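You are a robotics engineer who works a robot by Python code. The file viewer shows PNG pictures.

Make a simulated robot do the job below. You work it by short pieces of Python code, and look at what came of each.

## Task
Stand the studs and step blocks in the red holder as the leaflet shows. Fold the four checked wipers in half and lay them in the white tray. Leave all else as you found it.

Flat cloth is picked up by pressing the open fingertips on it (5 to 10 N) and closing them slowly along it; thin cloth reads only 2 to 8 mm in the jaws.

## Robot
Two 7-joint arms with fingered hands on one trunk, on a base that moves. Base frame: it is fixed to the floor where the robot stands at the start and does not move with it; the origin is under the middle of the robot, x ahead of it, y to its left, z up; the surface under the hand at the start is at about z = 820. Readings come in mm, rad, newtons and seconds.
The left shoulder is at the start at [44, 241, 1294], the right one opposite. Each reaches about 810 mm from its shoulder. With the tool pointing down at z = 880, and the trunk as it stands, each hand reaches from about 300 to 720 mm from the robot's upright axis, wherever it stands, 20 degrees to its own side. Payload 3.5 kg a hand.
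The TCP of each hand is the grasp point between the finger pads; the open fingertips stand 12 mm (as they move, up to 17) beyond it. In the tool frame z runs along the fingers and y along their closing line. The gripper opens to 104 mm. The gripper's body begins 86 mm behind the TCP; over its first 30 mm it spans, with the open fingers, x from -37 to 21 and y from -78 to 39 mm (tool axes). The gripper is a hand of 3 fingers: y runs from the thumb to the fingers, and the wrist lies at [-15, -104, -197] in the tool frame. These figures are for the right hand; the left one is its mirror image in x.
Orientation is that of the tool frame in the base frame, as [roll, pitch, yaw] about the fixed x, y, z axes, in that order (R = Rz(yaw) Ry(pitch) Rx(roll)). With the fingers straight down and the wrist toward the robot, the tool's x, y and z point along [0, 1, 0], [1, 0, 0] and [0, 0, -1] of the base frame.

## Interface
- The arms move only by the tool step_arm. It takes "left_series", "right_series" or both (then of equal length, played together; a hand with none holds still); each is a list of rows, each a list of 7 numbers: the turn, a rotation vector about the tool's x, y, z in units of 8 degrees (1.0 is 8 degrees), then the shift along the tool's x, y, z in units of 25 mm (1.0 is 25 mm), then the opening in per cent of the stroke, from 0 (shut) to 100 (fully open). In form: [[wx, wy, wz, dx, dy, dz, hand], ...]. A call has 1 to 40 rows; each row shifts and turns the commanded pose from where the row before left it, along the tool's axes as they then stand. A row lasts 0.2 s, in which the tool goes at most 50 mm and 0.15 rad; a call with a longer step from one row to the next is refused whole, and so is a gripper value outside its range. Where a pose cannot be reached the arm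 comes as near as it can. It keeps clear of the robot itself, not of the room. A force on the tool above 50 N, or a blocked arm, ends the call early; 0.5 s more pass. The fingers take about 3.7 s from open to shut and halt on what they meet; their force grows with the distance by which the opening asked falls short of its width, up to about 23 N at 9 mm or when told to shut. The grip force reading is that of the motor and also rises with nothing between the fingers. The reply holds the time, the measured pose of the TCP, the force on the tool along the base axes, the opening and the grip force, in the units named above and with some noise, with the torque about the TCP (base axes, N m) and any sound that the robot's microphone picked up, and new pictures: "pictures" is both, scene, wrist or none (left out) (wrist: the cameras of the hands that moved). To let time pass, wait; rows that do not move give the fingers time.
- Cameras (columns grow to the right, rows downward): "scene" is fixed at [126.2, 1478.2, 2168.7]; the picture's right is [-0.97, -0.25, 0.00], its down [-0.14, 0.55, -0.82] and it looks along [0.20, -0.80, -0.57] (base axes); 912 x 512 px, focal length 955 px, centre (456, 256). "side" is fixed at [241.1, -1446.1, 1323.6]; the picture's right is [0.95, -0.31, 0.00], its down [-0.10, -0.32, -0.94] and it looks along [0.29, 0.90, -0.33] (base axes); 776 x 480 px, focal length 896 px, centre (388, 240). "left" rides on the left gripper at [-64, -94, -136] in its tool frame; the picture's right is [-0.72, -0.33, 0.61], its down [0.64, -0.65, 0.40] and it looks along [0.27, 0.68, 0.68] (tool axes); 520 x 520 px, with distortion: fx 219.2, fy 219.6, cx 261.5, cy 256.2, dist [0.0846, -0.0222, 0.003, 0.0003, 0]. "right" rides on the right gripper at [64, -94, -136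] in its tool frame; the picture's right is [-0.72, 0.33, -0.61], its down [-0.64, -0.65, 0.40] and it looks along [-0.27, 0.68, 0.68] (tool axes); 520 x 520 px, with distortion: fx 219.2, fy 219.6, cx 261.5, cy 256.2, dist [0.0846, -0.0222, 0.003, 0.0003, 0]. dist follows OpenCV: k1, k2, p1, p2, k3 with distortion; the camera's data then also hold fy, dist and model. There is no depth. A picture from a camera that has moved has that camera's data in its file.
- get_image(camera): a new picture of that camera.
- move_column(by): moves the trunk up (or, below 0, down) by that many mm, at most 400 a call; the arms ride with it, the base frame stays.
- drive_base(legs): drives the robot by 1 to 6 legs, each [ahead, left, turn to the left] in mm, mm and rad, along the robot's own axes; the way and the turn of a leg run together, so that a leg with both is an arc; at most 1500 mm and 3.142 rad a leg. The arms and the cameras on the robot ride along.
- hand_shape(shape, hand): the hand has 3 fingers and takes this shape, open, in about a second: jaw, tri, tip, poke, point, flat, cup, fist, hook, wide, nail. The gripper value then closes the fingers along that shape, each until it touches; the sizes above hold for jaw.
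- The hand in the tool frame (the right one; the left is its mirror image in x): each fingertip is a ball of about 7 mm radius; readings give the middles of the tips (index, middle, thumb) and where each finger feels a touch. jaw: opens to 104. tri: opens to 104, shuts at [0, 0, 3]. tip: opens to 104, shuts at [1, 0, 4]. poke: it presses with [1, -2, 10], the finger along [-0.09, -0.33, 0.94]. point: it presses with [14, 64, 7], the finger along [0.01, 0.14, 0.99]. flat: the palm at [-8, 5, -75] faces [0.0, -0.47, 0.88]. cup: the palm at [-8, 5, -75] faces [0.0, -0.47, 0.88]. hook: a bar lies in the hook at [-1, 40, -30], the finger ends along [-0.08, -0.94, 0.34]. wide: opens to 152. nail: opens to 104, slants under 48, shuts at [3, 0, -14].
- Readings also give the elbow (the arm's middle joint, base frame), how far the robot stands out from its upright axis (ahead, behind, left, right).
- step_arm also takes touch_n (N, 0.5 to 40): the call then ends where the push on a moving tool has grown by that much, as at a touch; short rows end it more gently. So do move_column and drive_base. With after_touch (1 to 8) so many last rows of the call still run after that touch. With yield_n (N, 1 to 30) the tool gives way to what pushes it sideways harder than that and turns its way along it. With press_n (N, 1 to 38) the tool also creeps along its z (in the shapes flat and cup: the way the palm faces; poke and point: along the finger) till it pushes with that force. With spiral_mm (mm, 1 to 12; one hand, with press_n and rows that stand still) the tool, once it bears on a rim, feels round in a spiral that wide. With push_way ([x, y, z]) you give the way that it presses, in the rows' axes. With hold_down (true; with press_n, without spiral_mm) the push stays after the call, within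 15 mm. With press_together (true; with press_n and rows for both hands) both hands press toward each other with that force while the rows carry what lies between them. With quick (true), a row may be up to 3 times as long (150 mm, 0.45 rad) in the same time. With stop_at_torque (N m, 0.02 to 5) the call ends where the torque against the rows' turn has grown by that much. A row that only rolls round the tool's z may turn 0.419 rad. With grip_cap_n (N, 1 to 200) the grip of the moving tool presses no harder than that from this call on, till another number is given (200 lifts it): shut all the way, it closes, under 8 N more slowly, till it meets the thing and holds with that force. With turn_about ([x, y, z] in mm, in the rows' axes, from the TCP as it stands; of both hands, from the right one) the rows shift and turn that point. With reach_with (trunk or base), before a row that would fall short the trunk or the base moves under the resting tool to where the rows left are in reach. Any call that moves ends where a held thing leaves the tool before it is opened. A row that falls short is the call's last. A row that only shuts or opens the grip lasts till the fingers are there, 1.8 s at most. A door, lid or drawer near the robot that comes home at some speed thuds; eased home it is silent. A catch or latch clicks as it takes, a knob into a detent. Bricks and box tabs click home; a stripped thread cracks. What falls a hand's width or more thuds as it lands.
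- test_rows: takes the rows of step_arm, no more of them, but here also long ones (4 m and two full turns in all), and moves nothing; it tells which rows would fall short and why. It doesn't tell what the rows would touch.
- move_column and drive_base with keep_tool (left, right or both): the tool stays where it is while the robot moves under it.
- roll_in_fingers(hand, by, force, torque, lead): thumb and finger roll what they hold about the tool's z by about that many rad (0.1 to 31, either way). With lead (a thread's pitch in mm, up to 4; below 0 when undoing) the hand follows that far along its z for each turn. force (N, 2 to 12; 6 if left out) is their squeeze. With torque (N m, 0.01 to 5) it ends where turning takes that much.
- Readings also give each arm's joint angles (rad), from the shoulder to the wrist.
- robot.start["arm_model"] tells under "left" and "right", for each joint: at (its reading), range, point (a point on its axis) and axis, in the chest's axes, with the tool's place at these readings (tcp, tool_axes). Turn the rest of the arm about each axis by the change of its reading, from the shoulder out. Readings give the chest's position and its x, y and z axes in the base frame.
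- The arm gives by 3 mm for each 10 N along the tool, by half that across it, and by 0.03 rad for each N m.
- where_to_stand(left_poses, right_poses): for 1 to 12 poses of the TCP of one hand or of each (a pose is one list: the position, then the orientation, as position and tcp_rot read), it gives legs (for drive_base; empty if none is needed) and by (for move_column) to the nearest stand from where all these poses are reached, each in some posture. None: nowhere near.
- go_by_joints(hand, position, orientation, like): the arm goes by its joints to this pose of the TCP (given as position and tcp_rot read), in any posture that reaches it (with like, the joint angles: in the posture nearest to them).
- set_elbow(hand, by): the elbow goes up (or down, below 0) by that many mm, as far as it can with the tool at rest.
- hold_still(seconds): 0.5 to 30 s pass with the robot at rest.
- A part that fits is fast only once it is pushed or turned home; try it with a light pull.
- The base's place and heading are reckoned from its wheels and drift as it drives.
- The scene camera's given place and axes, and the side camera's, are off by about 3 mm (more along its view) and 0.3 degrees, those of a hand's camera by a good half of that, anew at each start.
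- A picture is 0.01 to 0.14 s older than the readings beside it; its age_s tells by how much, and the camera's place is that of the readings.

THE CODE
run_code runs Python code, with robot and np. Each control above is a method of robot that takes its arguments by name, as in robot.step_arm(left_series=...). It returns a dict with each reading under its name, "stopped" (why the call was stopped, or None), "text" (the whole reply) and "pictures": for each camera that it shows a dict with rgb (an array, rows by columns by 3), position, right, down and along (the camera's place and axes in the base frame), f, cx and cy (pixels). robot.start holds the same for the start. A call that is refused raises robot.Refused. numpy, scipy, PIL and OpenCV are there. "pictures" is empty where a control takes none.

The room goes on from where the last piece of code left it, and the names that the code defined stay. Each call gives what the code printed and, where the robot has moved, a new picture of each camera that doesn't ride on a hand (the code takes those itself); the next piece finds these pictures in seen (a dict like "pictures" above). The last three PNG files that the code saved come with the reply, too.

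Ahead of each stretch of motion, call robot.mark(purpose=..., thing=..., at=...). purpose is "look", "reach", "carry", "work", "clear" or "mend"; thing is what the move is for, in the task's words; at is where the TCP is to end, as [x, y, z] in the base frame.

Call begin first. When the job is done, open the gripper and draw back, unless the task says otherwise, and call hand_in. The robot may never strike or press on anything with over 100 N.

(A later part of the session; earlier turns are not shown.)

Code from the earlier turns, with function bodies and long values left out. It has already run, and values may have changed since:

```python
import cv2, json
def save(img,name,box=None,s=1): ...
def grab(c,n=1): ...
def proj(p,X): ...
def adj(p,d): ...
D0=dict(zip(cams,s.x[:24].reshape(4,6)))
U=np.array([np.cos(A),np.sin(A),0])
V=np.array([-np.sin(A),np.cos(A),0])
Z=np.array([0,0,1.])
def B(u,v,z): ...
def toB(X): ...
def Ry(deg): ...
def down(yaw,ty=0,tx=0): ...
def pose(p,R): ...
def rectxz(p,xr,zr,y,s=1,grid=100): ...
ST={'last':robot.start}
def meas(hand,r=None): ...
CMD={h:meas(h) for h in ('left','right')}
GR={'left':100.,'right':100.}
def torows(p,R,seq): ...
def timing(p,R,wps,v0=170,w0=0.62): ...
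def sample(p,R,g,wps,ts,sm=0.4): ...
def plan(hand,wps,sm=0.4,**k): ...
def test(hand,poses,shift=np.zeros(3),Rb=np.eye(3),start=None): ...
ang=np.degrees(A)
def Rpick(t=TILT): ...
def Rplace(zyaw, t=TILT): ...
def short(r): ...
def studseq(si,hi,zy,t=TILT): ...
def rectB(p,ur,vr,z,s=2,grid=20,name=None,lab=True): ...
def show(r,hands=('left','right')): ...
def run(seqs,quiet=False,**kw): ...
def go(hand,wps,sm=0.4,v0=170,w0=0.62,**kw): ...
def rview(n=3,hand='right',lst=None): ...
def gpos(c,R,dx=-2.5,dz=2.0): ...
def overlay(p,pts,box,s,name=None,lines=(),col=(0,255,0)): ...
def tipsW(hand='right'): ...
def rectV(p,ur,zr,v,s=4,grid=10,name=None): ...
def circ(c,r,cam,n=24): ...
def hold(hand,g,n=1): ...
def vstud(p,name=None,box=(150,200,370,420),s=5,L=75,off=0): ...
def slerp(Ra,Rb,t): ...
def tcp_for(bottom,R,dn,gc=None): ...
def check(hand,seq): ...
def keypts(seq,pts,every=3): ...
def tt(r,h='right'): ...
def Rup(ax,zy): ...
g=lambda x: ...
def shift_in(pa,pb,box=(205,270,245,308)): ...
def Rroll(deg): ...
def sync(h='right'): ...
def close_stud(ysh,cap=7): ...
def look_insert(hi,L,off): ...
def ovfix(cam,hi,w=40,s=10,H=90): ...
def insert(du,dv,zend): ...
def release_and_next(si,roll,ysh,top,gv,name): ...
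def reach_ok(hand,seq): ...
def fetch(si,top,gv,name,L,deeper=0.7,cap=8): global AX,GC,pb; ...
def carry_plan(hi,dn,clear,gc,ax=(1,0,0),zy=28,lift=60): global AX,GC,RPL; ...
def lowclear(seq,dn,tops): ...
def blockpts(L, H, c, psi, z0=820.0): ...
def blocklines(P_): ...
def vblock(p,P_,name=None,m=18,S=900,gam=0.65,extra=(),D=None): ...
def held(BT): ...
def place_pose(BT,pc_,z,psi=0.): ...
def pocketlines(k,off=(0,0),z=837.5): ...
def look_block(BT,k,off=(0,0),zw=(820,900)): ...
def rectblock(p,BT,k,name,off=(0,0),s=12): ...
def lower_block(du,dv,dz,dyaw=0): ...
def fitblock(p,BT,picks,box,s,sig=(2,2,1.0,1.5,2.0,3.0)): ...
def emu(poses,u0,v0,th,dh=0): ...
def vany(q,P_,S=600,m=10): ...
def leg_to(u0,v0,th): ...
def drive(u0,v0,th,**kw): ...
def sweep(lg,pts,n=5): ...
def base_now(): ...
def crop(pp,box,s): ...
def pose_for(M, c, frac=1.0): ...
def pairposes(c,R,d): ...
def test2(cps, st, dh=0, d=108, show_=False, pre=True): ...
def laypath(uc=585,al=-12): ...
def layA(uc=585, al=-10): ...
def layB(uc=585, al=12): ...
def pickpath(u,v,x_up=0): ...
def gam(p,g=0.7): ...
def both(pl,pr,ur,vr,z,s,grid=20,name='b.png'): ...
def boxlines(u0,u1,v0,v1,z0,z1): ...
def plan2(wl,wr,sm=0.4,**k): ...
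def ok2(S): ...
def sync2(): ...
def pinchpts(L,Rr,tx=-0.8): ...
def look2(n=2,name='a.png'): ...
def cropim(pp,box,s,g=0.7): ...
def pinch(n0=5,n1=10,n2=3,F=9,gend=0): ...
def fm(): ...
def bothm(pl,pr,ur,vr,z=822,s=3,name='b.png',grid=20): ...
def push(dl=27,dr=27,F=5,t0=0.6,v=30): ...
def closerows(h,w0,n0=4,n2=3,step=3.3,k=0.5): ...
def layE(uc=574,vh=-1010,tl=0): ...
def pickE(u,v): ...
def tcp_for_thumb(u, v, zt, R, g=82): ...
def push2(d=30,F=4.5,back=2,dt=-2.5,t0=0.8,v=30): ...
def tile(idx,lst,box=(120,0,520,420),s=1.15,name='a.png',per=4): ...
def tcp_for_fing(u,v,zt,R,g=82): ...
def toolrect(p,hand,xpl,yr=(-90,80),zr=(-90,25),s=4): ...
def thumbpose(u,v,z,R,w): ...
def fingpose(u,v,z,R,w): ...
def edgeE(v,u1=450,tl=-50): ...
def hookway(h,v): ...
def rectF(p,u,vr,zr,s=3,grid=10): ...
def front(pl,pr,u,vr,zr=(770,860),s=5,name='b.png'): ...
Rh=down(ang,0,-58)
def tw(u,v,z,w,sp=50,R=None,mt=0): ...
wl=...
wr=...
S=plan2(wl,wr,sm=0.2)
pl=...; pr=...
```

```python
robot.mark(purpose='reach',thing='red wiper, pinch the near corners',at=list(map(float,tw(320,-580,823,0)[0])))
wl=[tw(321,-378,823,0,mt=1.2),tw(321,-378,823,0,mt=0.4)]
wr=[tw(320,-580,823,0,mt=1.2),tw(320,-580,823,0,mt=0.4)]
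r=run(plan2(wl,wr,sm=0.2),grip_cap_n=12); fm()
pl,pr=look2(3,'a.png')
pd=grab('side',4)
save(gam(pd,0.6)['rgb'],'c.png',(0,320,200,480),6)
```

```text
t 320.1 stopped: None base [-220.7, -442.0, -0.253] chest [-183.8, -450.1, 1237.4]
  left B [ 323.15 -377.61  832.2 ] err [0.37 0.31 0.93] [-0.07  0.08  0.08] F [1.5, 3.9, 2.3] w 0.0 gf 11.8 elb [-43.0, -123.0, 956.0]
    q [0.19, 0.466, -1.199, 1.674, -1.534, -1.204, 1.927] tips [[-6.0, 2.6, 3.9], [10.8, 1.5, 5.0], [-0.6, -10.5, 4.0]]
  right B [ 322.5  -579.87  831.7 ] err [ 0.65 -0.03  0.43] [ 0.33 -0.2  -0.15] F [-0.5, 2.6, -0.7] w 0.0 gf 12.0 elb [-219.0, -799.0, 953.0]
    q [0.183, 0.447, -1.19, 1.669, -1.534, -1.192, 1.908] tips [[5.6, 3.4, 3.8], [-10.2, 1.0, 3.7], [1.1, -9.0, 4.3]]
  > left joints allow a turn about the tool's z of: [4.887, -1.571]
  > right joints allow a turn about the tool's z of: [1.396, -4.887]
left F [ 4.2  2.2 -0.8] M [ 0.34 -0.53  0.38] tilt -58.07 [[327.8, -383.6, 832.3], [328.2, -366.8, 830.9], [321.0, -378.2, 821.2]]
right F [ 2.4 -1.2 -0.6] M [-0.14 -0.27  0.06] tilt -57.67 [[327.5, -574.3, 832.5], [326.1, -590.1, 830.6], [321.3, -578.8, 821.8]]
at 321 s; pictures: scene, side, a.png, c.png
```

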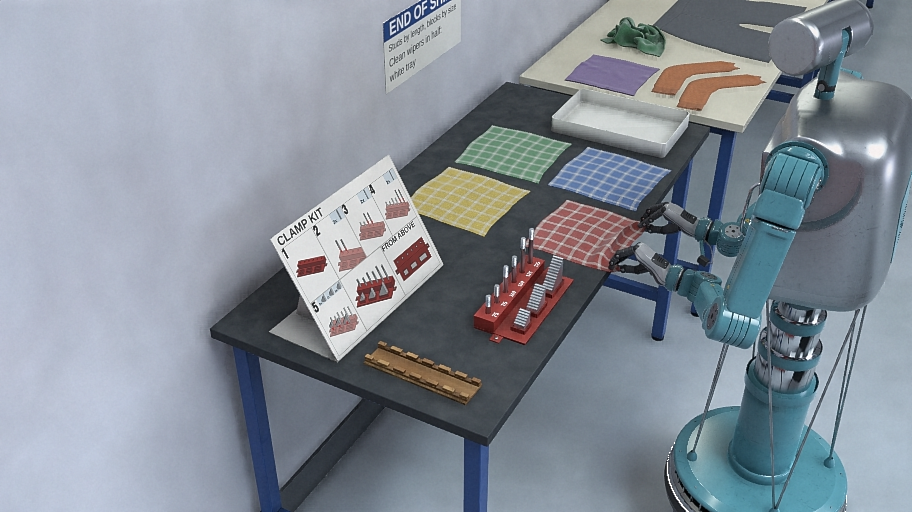

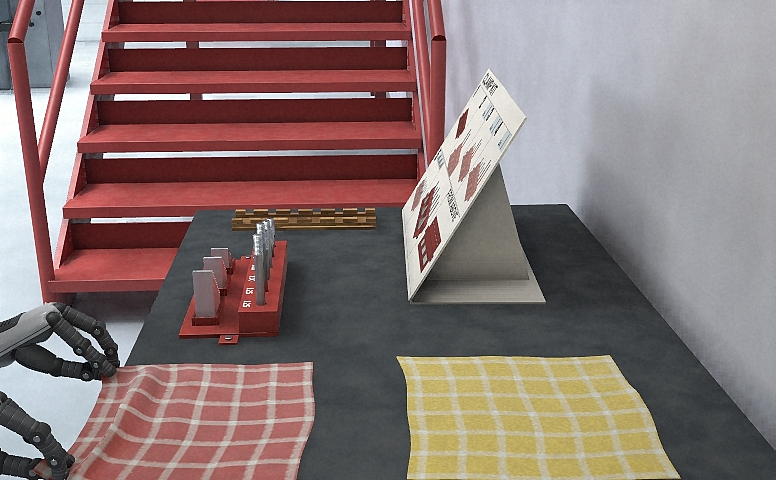

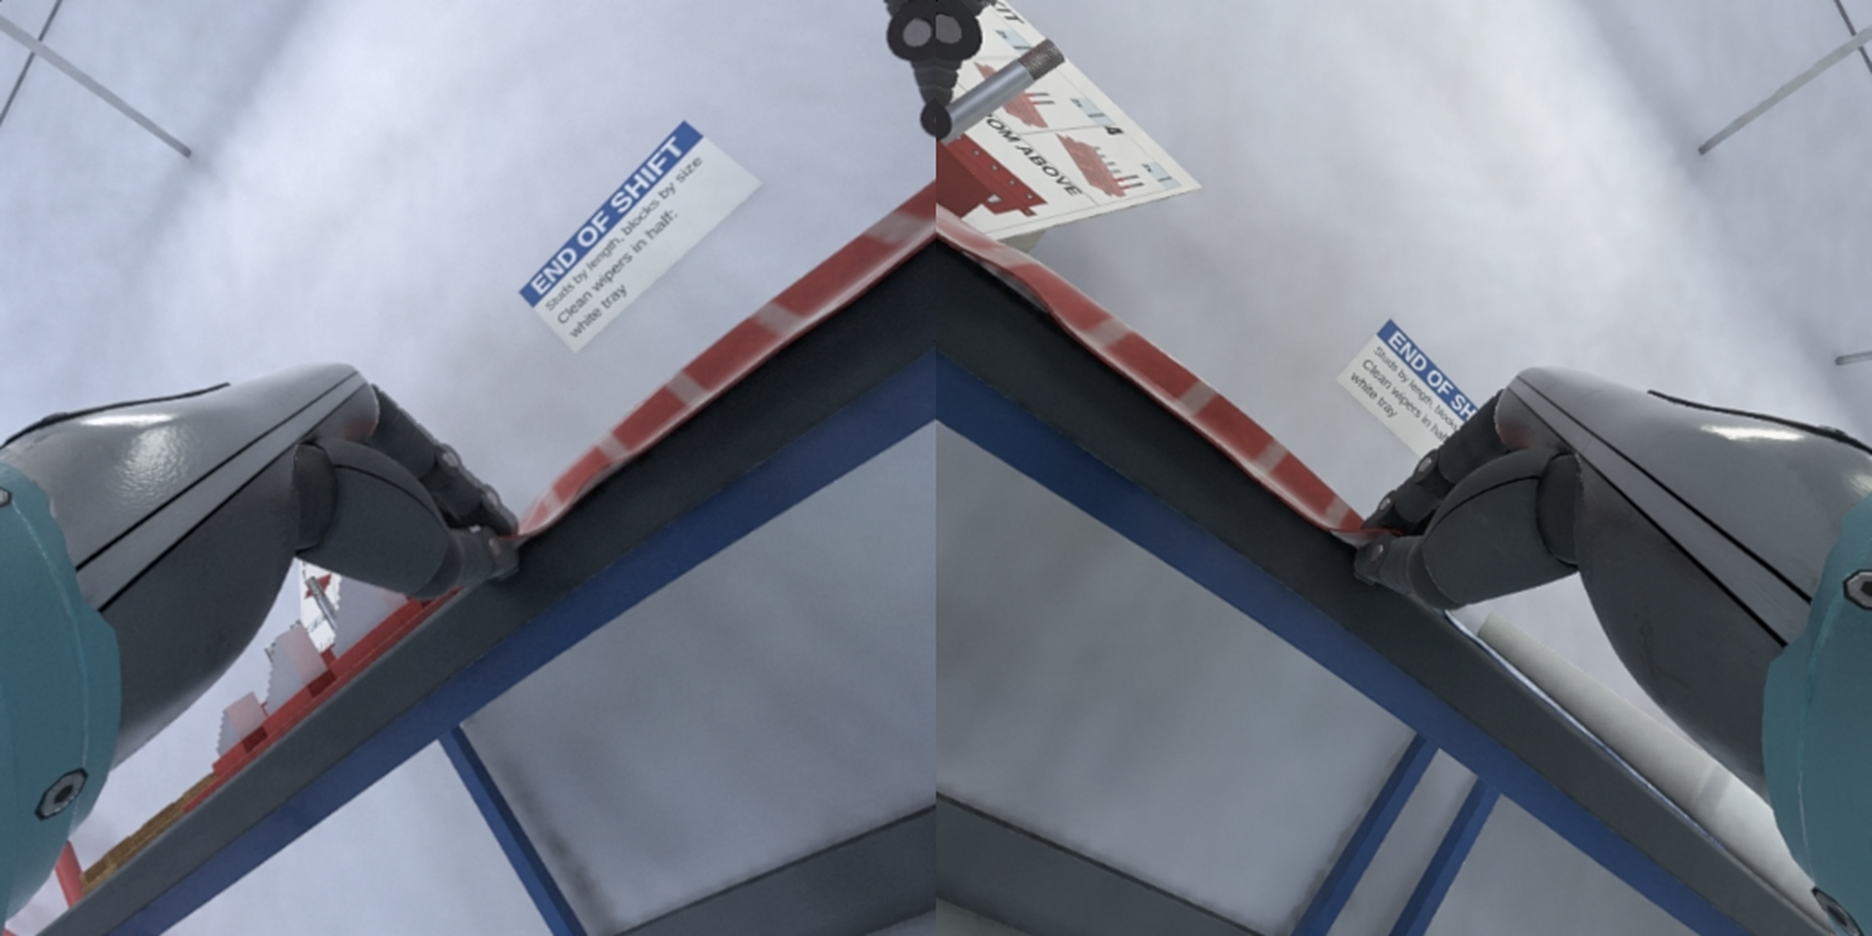

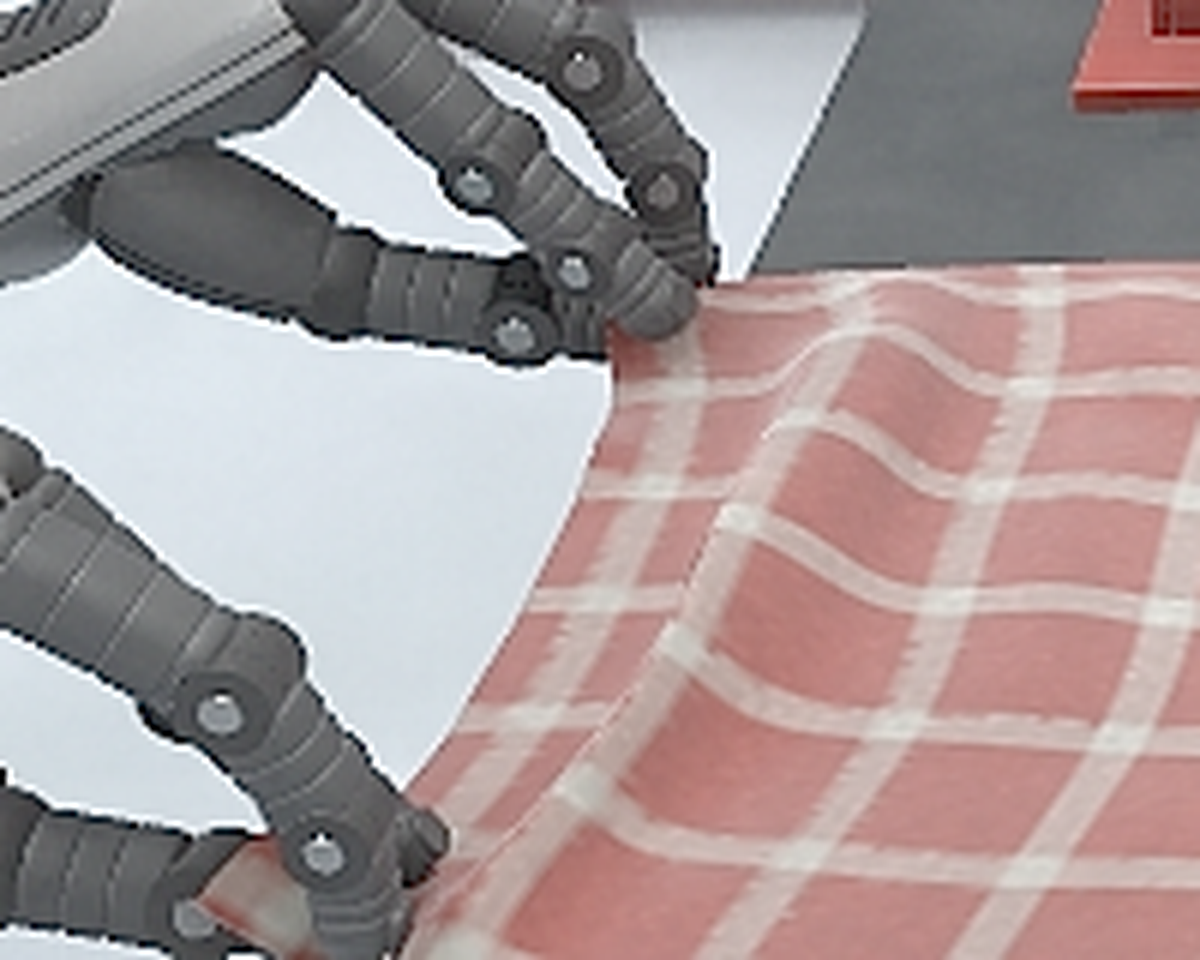

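```python
def pairway(cs,d,g=None):
    wl=[];wr=[]
    for c in cs:
        P=pairposes(c[0],c[1],c[3] if len(c)>3 else d); sp=c[2] if len(c)>2 else None
        wl.append((P['left'][0],c[1],g,sp)); wr.append((P['right'][0],c[1],g,sp))
    return wl,wr
vc=-478.9; dd=101
robot.mark(purpose='carry',thing='red wiper',at=list(map(float,B(430,vc-dd,1135))))
S=plan2(*pairway([(B(326,vc,860),down(ang,0,-55),70),(B(365,vc,935),down(ang,0,-42),110)],dd))
if ok2(S):
    r=run(S); fm()
    pl,pr=look2(2,'a.png')
```

```text
t 322.8 stopped: None base [-220.7, -442.0, -0.253] chest [-183.8, -450.0, 1237.7]
  left B [ 365.18 -378.03  935.4 ] err [ 0.15 -0.17  0.4 ] [-0.2   0.19  0.3 ] F [2.1, 2.8, -0.1] w 0.0 gf 12.1 elb [-0.0, -120.0, 970.0]
    q [0.323, 0.506, -1.007, 2.161, -0.803, -1.213, 1.227] tips [[-10.0, 1.1, 4.2], [10.6, 0.2, 4.3], [-1.1, -8.8, 4.3]]
  right B [ 365.43 -579.75  935.3 ] err [0.45 0.04 0.3 ] [ 0.03 -0.04 -0.22] F [-1.1, 1.4, -1.6] w 0.0 gf 11.8 elb [-180.0, -822.0, 968.0]
    q [0.33, 0.485, -1.016, 2.15, -0.801, -1.222, 1.22] tips [[5.6, 3.4, 3.8], [-10.2, 1.0, 3.7], [1.0, -7.9, 4.1]]
  > left joints allow a turn about the tool's z of: [5.585, -1.047]
  > right joints allow a turn about the tool's z of: [1.047, -5.585]
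left F [3.2 0.9 1. ] M [ 0.02 -0.45  0.27] tilt -42.2 [[368.8, -388.0, 933.0], [368.2, -367.4, 932.4], [361.6, -379.1, 926.3]]
right F [ 1.1 -2.1  0.2] M [-0.28 -0.14  0.01] tilt -41.97 [[370.5, -574.1, 934.7], [368.7, -590.0, 933.2], [362.3, -578.8, 927.0]]
at 323 s; pictures: scene, side, a.png
```

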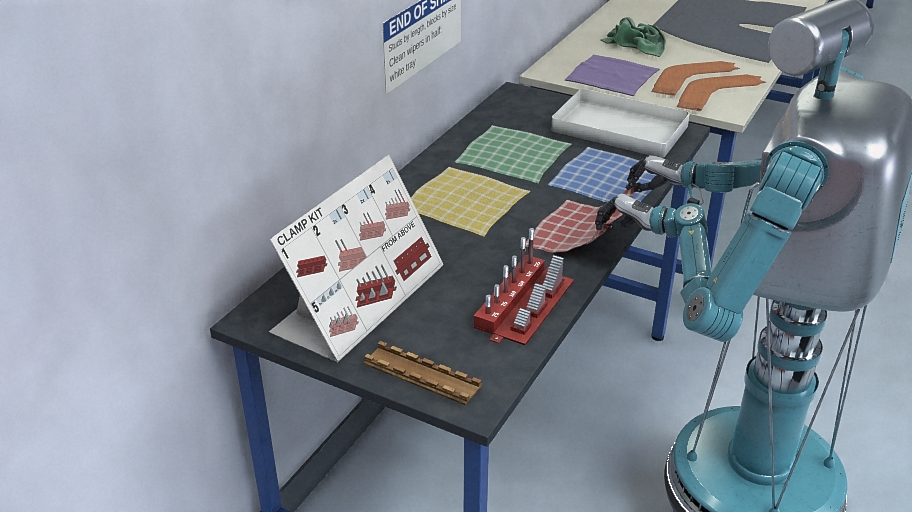

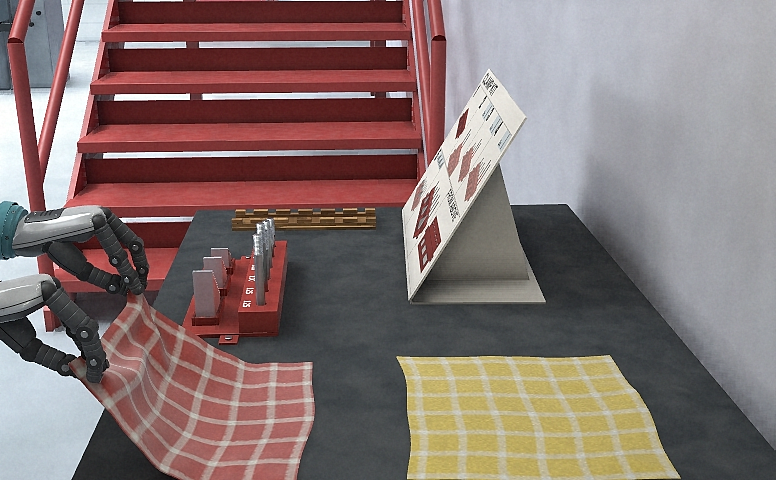

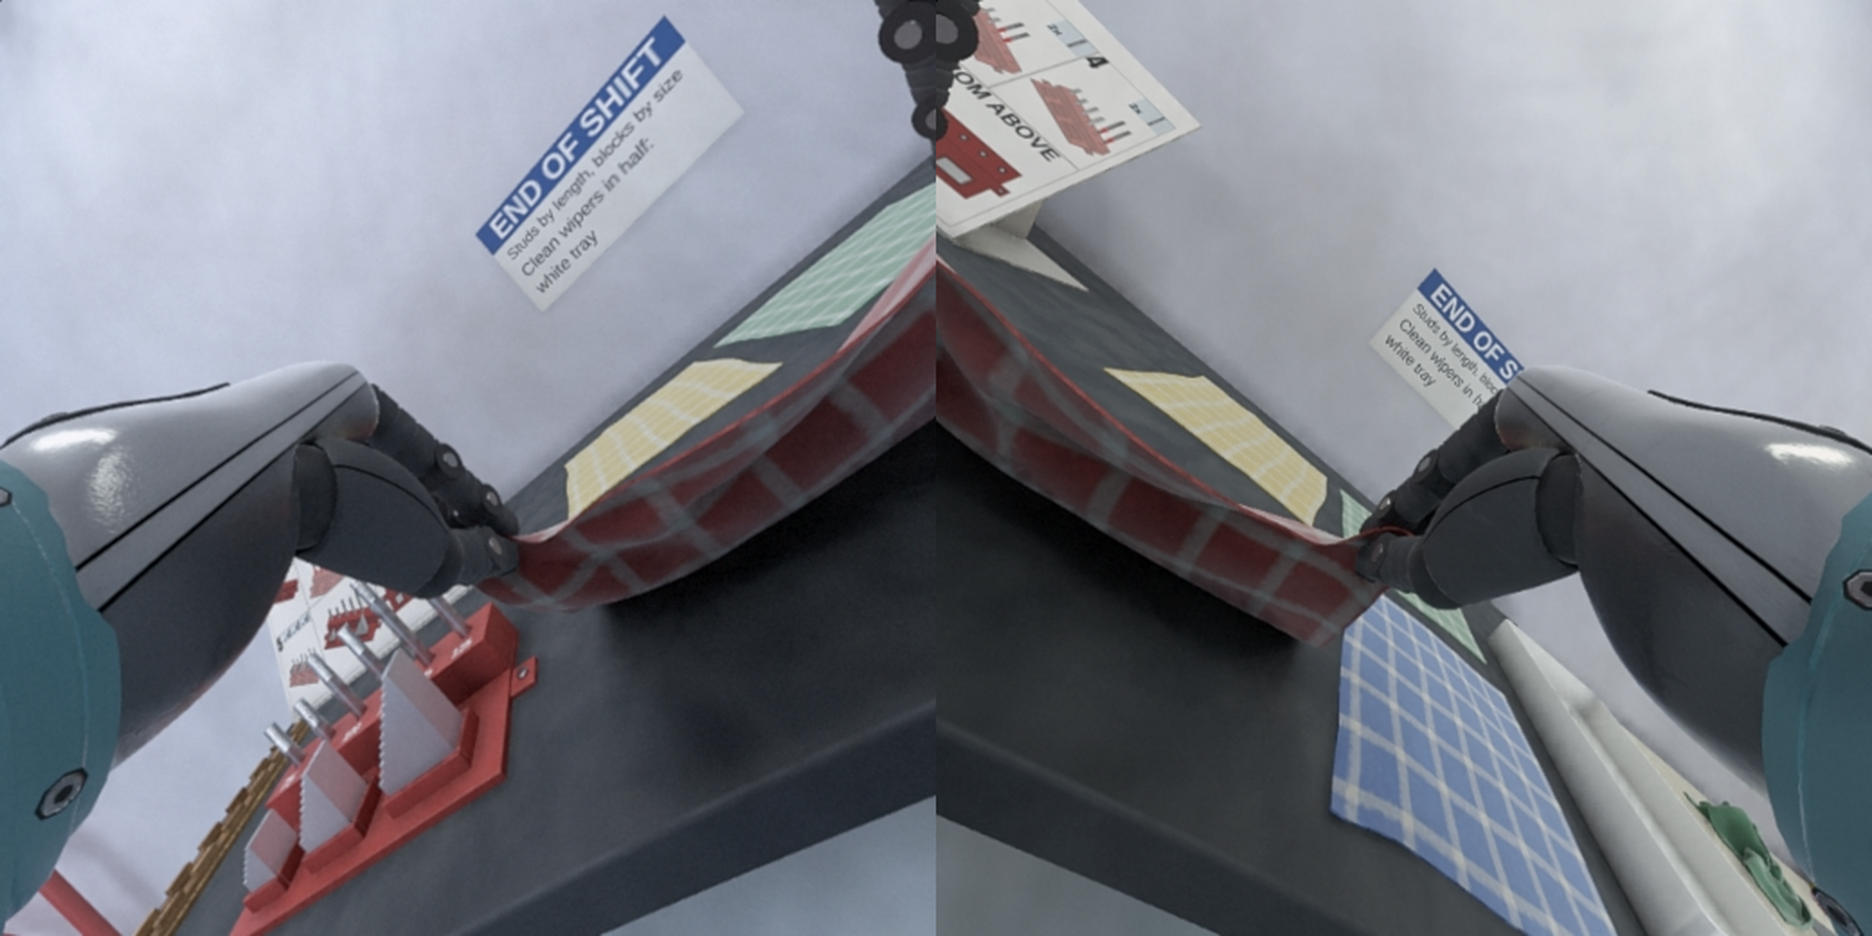

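```python
dd=102
def layE(uc=574,vh=-1010,zf=824):
    return [(B(uc,vh+5,1150),down(ang-90,0,-15)),(B(uc,vh-3,zf+255),down(ang-90,0,-10)),(B(uc,vh-70,zf+190),down(ang-90,0,-5)),(B(uc,vh-145,zf+125),down(ang-90)),(B(uc,vh-60,zf+85),down(ang-90,0,-5)),(B(uc,vh-15,zf+28),down(ang-90,0,-10)),(B(uc,vh-20,950),down(ang-90,0,-10))]
for st in [(135,-780,-45),(135,-800,-40),(135,-820,-35),(135,-790,-35),(135,-860,-25),(135,-830,-30)]:
    e=emu(layE()[:1],*st)[0]
    lift=[(B(430,vc,1040),down(ang,0,-30)),((B(430,vc,1130)+e[0])/2,slerp(down(ang,0,-25),e[1],0.4)),e]
    S=plan2(*pairway(lift,dd))
    full=lift+emu(layE(),*st)[1:]
    a={h+'_series':torows(*CMD[h],[(*pairposes(c,R,dd)[h],0) for c,R in full]) for h in ('left','right')}
    t=robot.test_rows(**a)['text']
    print(st,toB(e[0]).round(0),t.split('\n')[0][:250])
```

```text
(135, -780, -45) [ 366. -333. 1150.] every row is in reach
(135, -800, -40) [ 365. -359. 1150.] every row is in reach
(135, -820, -35) [ 362. -384. 1150.] every row is in reach
(135, -790, -35) [ 380. -408. 1150.] every row is in reach
(135, -860, -25) [ 356. -430. 1150.] every row is in reach
(135, -830, -30) [ 364. -416. 1150.] every row is in reach
at 323 s; pictures: scene, side
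```

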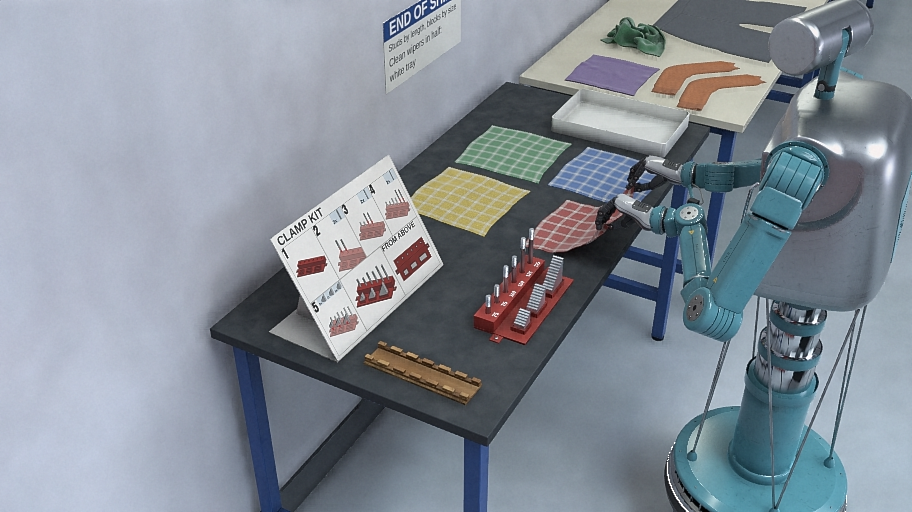

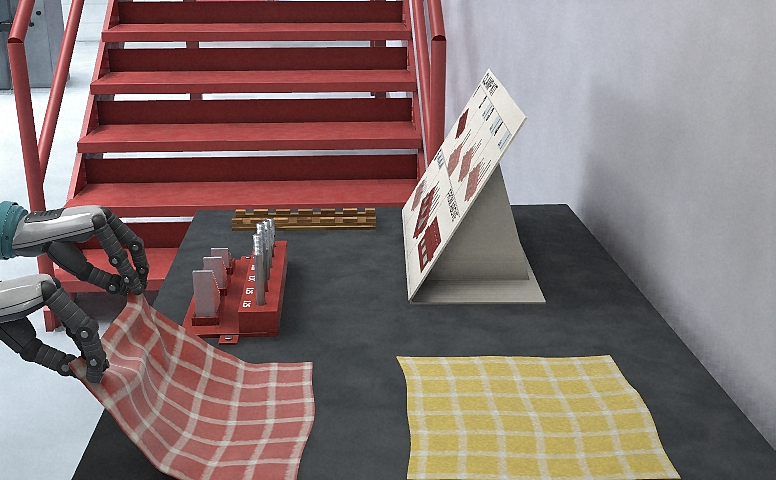

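```python
def paircmd():
    (a,Ra),(b,Rb)=CMD['left'],CMD['right']
    return (a+b)/2,slerp(Ra,Rb,0.5),np.linalg.norm(a-b)/2
def pairseq(wps,d1=None,sm=0.5,v0=150,w0=0.5):
    c0,R0,d0=paircmd(); d1=d0 if d1 is None else d1
    ts=timing(c0,R0,wps,v0=v0,w0=w0); seq=sample(c0,R0,GR['right'],wps,ts,sm); n=len(seq)
    out={'left':[],'right':[]}
    for k,(c,R,g) in enumerate(seq):
        P=pairposes(c,R,d0+(d1-d0)*min(1,(k+1)/min(n,6)))
        for h in out: out[h].append((P[h][0],R,g))
    return out
STAND=(135,-810,-35)
e=emu(layE()[:1],*STAND)[0]
robot.mark(purpose='carry',thing='red wiper',at=list(map(float,pairposes(*e,dd)['right'][0])))
S=pairseq([(B(420,vc,1030),down(ang,0,-28)),(B(425,vc+8,1105),down(ang-8,0,-20)),e],d1=102)
if ok2(S):
    r=run(S); fm()
    pl,pr=look2(2,'a.png')
```

```text
t 327.7 stopped: None base [-220.7, -442.0, -0.253] chest [-183.7, -450.1, 1237.3]
  left B [ 451.99 -334.6  1150.6 ] err [-0.14 -1.06  0.6 ] [0.3  0.26 0.12] F [0.3, 0.2, -0.7] w 0.0 gf 12.2 elb [168.0, -156.0, 1119.0]
    q [1.134, 0.49, -0.387, 1.672, 1.237, -1.543, -0.239] tips [[-8.2, -0.1, 3.1], [10.6, 0.2, 4.3], [-1.1, -8.8, 4.3]]
  right B [ 286.2  -450.64 1150.7 ] err [ 1.51 -0.8   0.7 ] [-0.1  -0.15  0.13] F [-0.2, 0.3, -0.2] w 0.0 gf 11.5 elb [27.0, -629.0, 1392.0]
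    q [2.299, -0.316, -1.81, 1.522, 1.766, -2.014, 2.581] tips [[5.6, 3.4, 3.8], [-10.5, 0.7, 3.9], [1.0, -7.9, 4.1]]
  > left joints allow a turn about the tool's z of: [1.571, -1.047]
  > right joints allow a turn about the tool's z of: [0.349, -4.538]
left F [ 0.3 -0.3  0.7] M [-0.09 -0.05  0.04] tilt -14.7 [[445.7, -339.8, 1147.5], [461.4, -329.6, 1146.5], [446.9, -329.1, 1144.2]]
right F [-0.1 -0.4  0.1] M [-0.06  0.03 -0.02] tilt -15.1 [[293.2, -451.0, 1147.9], [278.5, -458.0, 1147.1], [283.3, -444.7, 1144.7]]
at 330 s; pictures: scene, side, a.png
```

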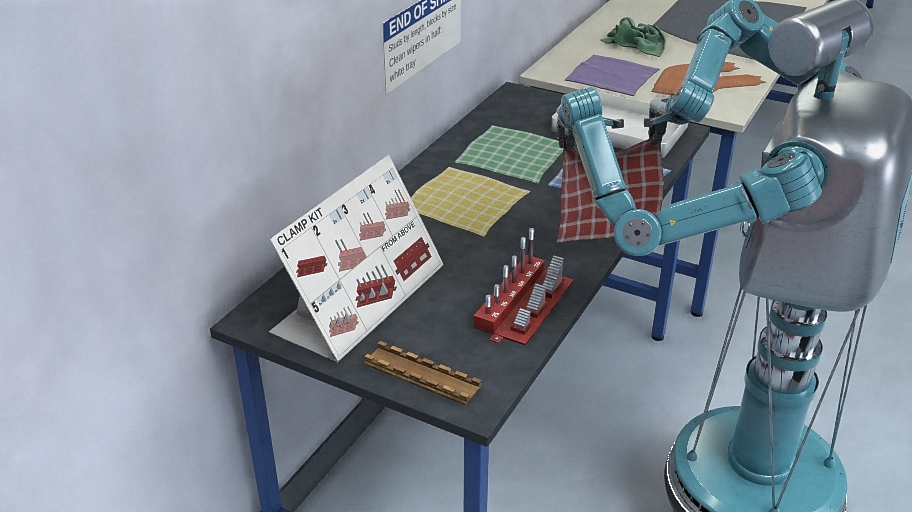

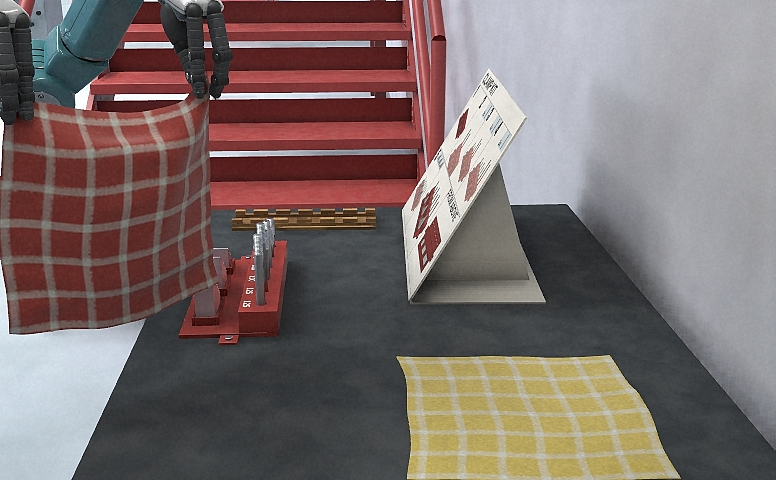

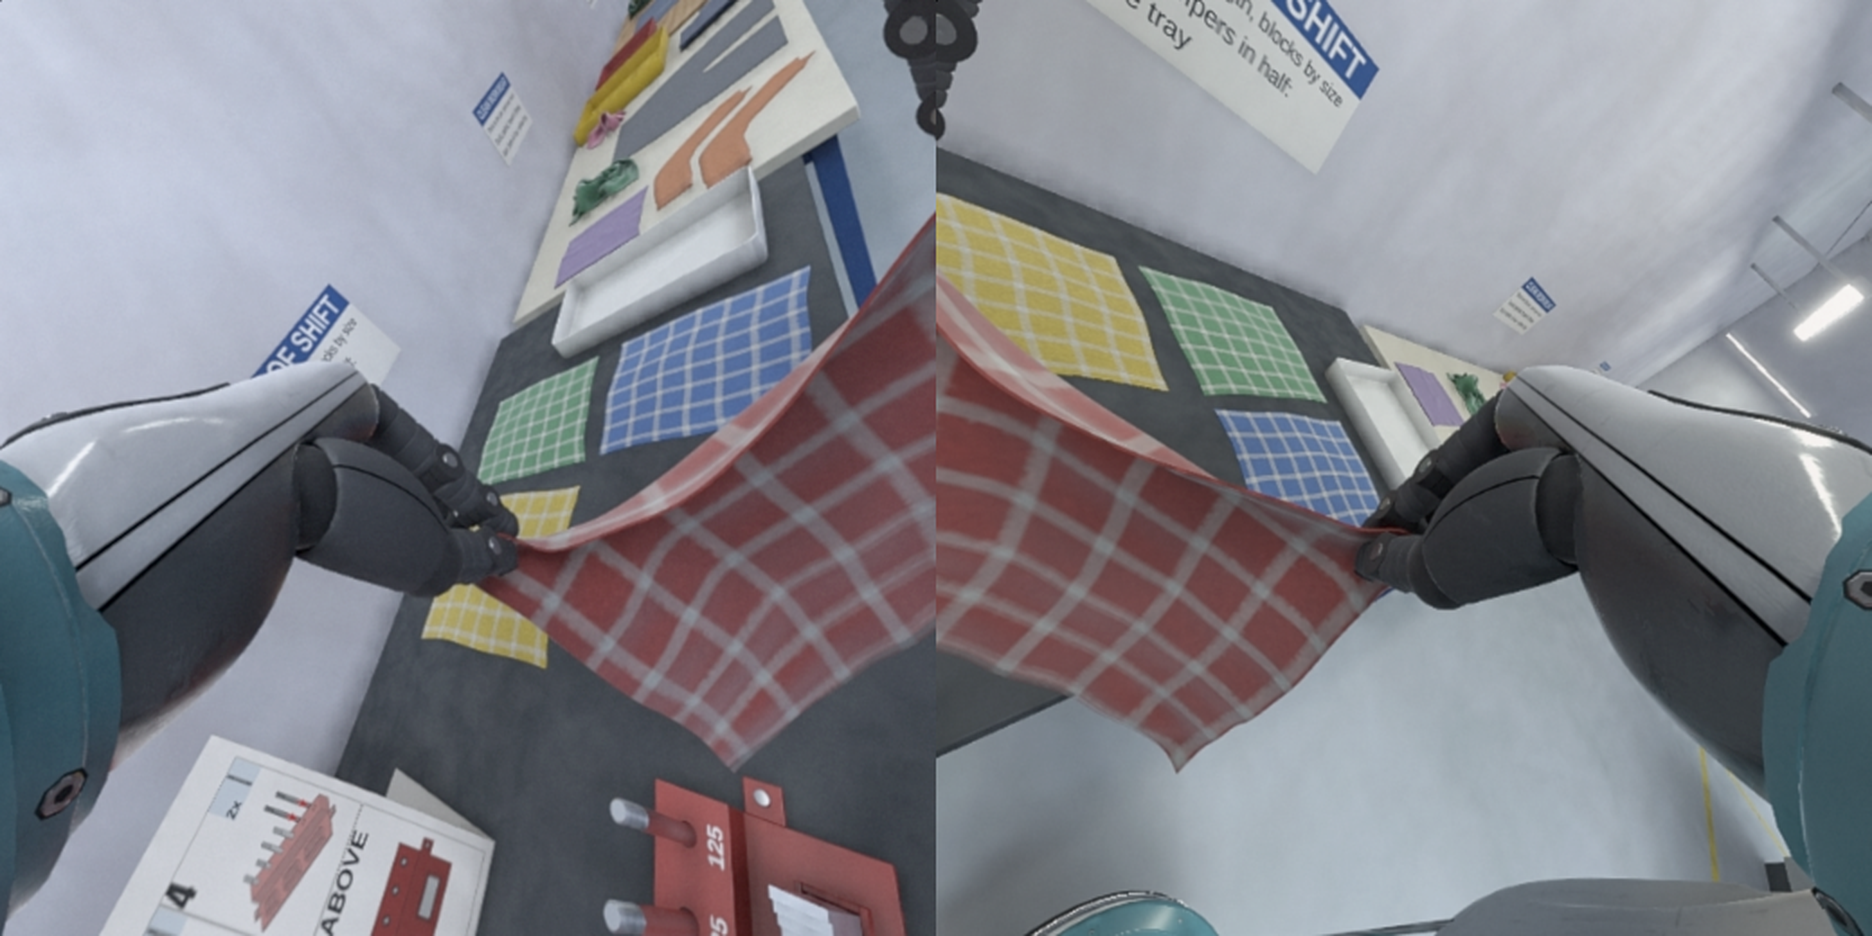

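```python
pd=grab('side',4); ps=grab('scene',4)
save(gam(pd,0.6)['rgb'],'b.png',(0,60,260,350),4.5)
save(gam(ps,0.6)['rgb'],'c.png',(530,90,720,260),6)
lg=leg_to(*STAND); print(lg)
c0,R0,d0=paircmd()
sweep(lg,[c0+R0[:,0]*135,c0-R0[:,0]*135,ST['last']['left_elbow'],ST['last']['right_elbow']],6)
print(ST['last']['stands out'])
```

```text
[331.00368351204935, -243.53326234457305, -0.609039868798429]
0.0 [-103. -483.    0.] [[479.0, -315.0, 1150.0], [257.0, -469.0, 1150.0], [202.0, -109.0, 1119.0], [183.0, -602.0, 1392.0]]
0.2 [ -40. -536.    0.] [[558.0, -439.0, 1150.0], [319.0, -566.0, 1150.0], [308.0, -202.0, 1119.0], [229.0, -689.0, 1392.0]]
0.4 [  16. -596.    0.] [[621.0, -573.0, 1150.0], [369.0, -669.0, 1150.0], [402.0, -306.0, 1119.0], [265.0, -781.0, 1392.0]]
0.6 [  64. -662.    0.] [[668.0, -713.0, 1150.0], [406.0, -778.0, 1150.0], [483.0, -422.0, 1119.0], [289.0, -876.0, 1392.0]]
0.8 [ 104. -734.    0.] [[697.0, -858.0, 1150.0], [429.0, -891.0, 1150.0], [549.0, -546.0, 1119.0], [301.0, -973.0, 1392.0]]
1.0 [ 135. -810.    0.] [[709.0, -1005.0, 1150.0], [439.0, -1005.0, 1150.0], [599.0, -678.0, 1119.0], [302.0, -1072.0, 1392.0]]
[590.0, 240.0, 440.0, 310.0]
at 330 s; pictures: b.png, c.png
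```

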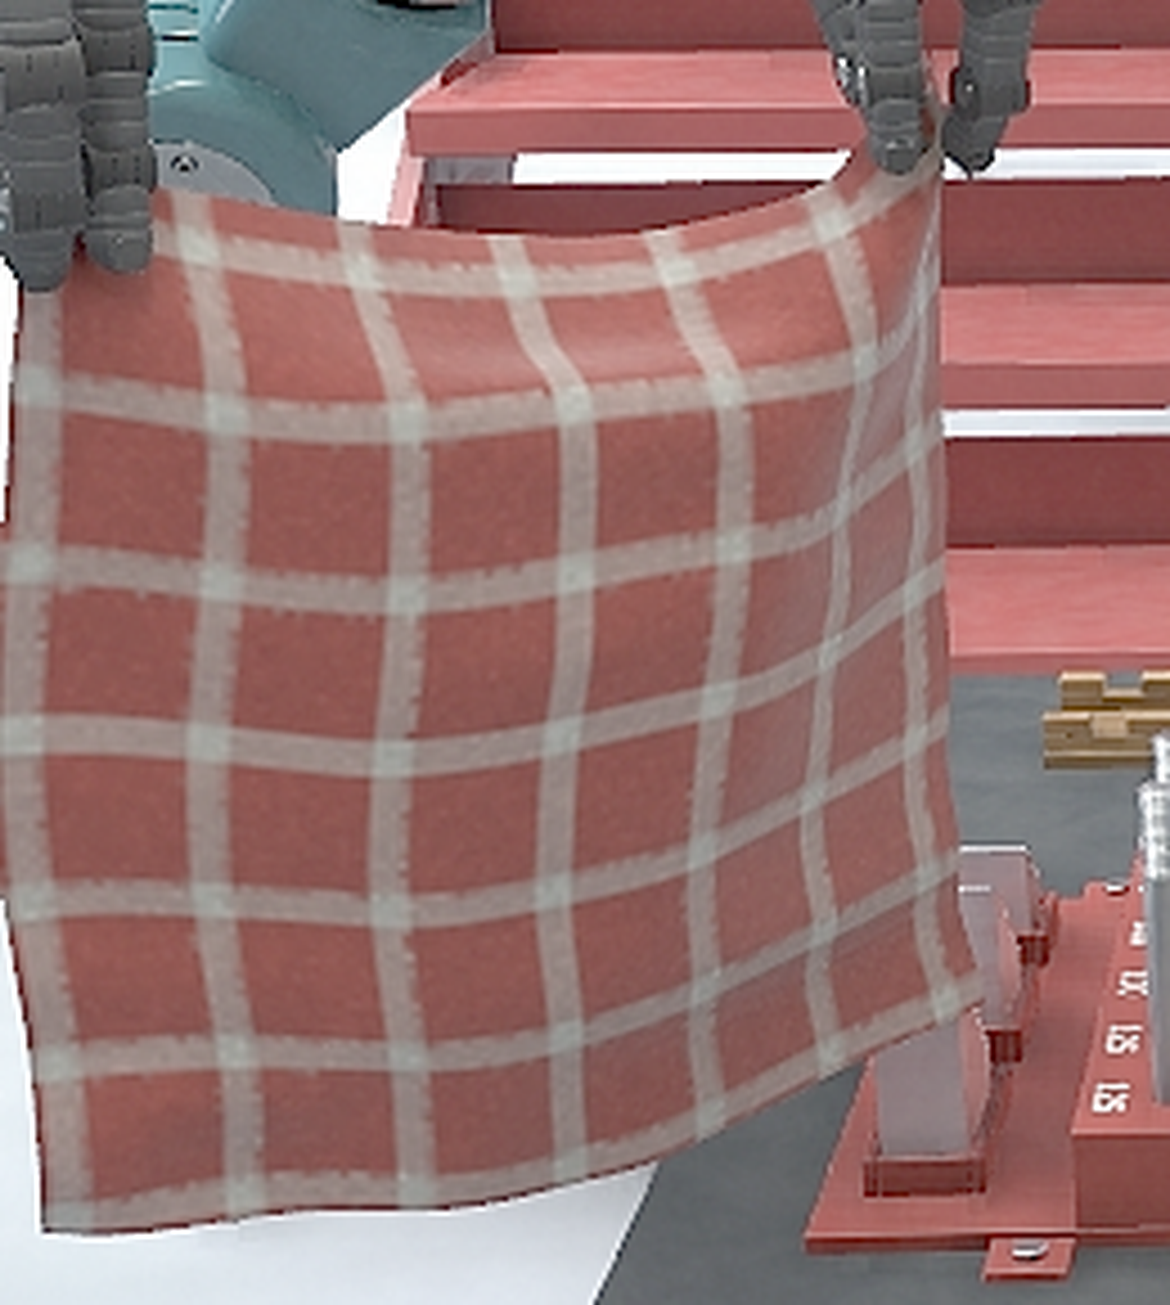

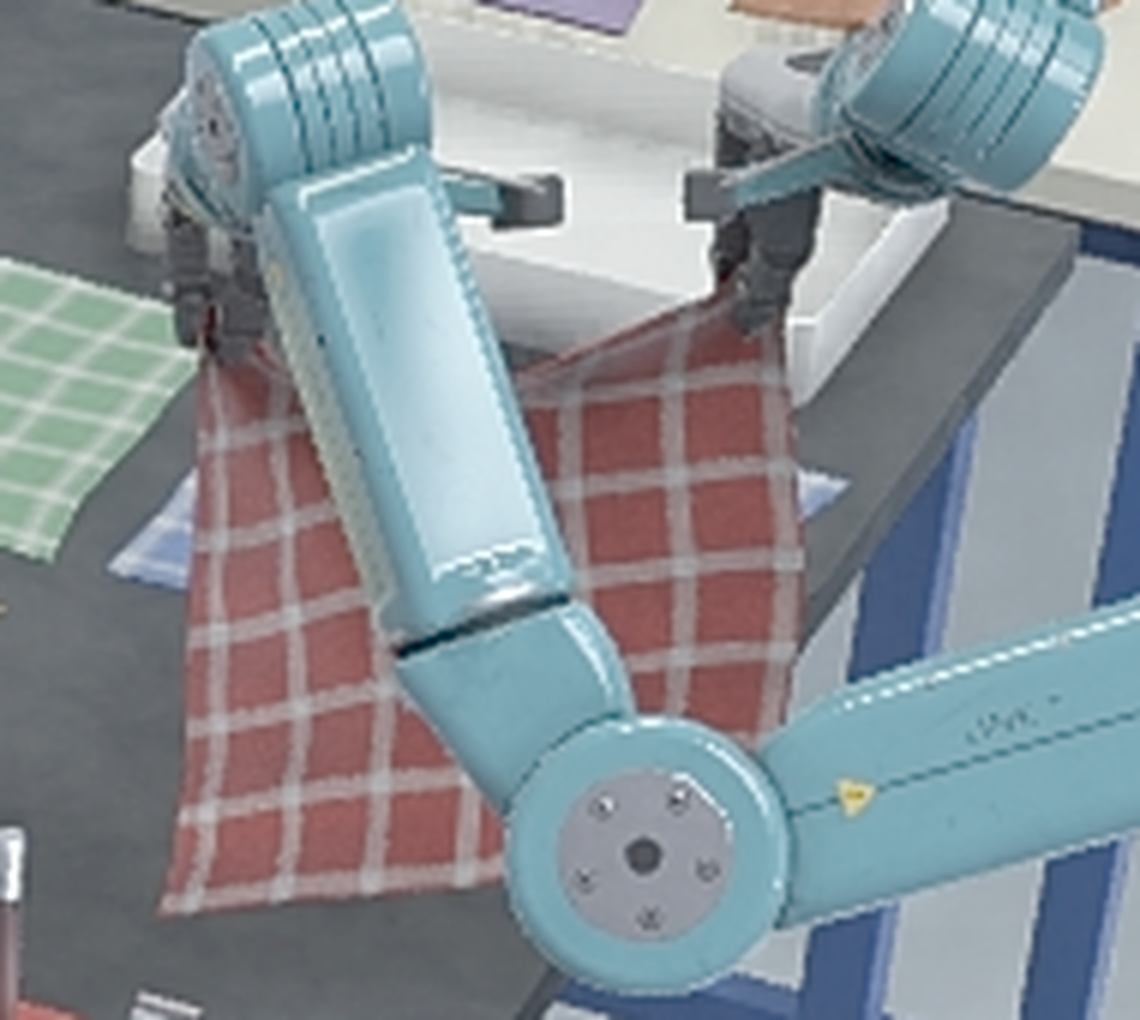

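```python
robot.mark(purpose='carry',thing='red wiper',at=list(map(float,B(472,-1005,1150))))
r=drive(*STAND); fm()
pl,pr=look2(2,'a.png')
ps=grab('scene',4)
save(gam(ps,0.6)['rgb'],'c.png',(500,0,760,220),5)
```

```text
leg [ 331.   -243.53   -0.61] -> base [ 133.06 -802.9     0.  ] -34.84864774623773
t 332.5 stopped: None base [-71.5, -810.7, -0.858] chest [-46.8, -842.3, 1237.3]
  left B [  674.19 -1000.93  1150.3 ] err [0. 0. 0.] [0. 0. 0.] F [0.8, -0.5, -0.4] w 0.0 gf 12.2 elb [410.0, -800.0, 1118.0]
    q [1.133, 0.49, -0.386, 1.674, 1.237, -1.541, -0.237] tips [[-8.2, -0.1, 3.1], [10.6, 0.2, 4.3], [-1.1, -8.0, 4.4]]
  right B [  471.73 -1002.29  1150.2 ] err [0. 0. 0.] [0. 0. 0.] F [-0.4, 0.9, -0.5] w 0.0 gf 12.1 elb [25.0, -1110.0, 1392.0]
    q [2.299, -0.314, -1.808, 1.524, 1.765, -2.014, 2.58] tips [[5.6, 3.4, 3.8], [-10.5, 0.7, 3.9], [1.0, -7.9, 4.1]]
left F [0.9 0.2 0.5] M [-0.02 -0.12  0.06] tilt -14.59 [[666.0, -1001.6, 1147.2], [684.8, -1002.2, 1146.2], [673.1, -994.3, 1144.0]]
right F [-0.6 -0.9  0.3] M [-0.1   0.1  -0.08] tilt -14.99 [[477.3, -1006.6, 1147.4], [461.2, -1004.0, 1146.6], [472.7, -995.7, 1144.2]]
at 335 s; pictures: scene, side, a.png, c.png
```

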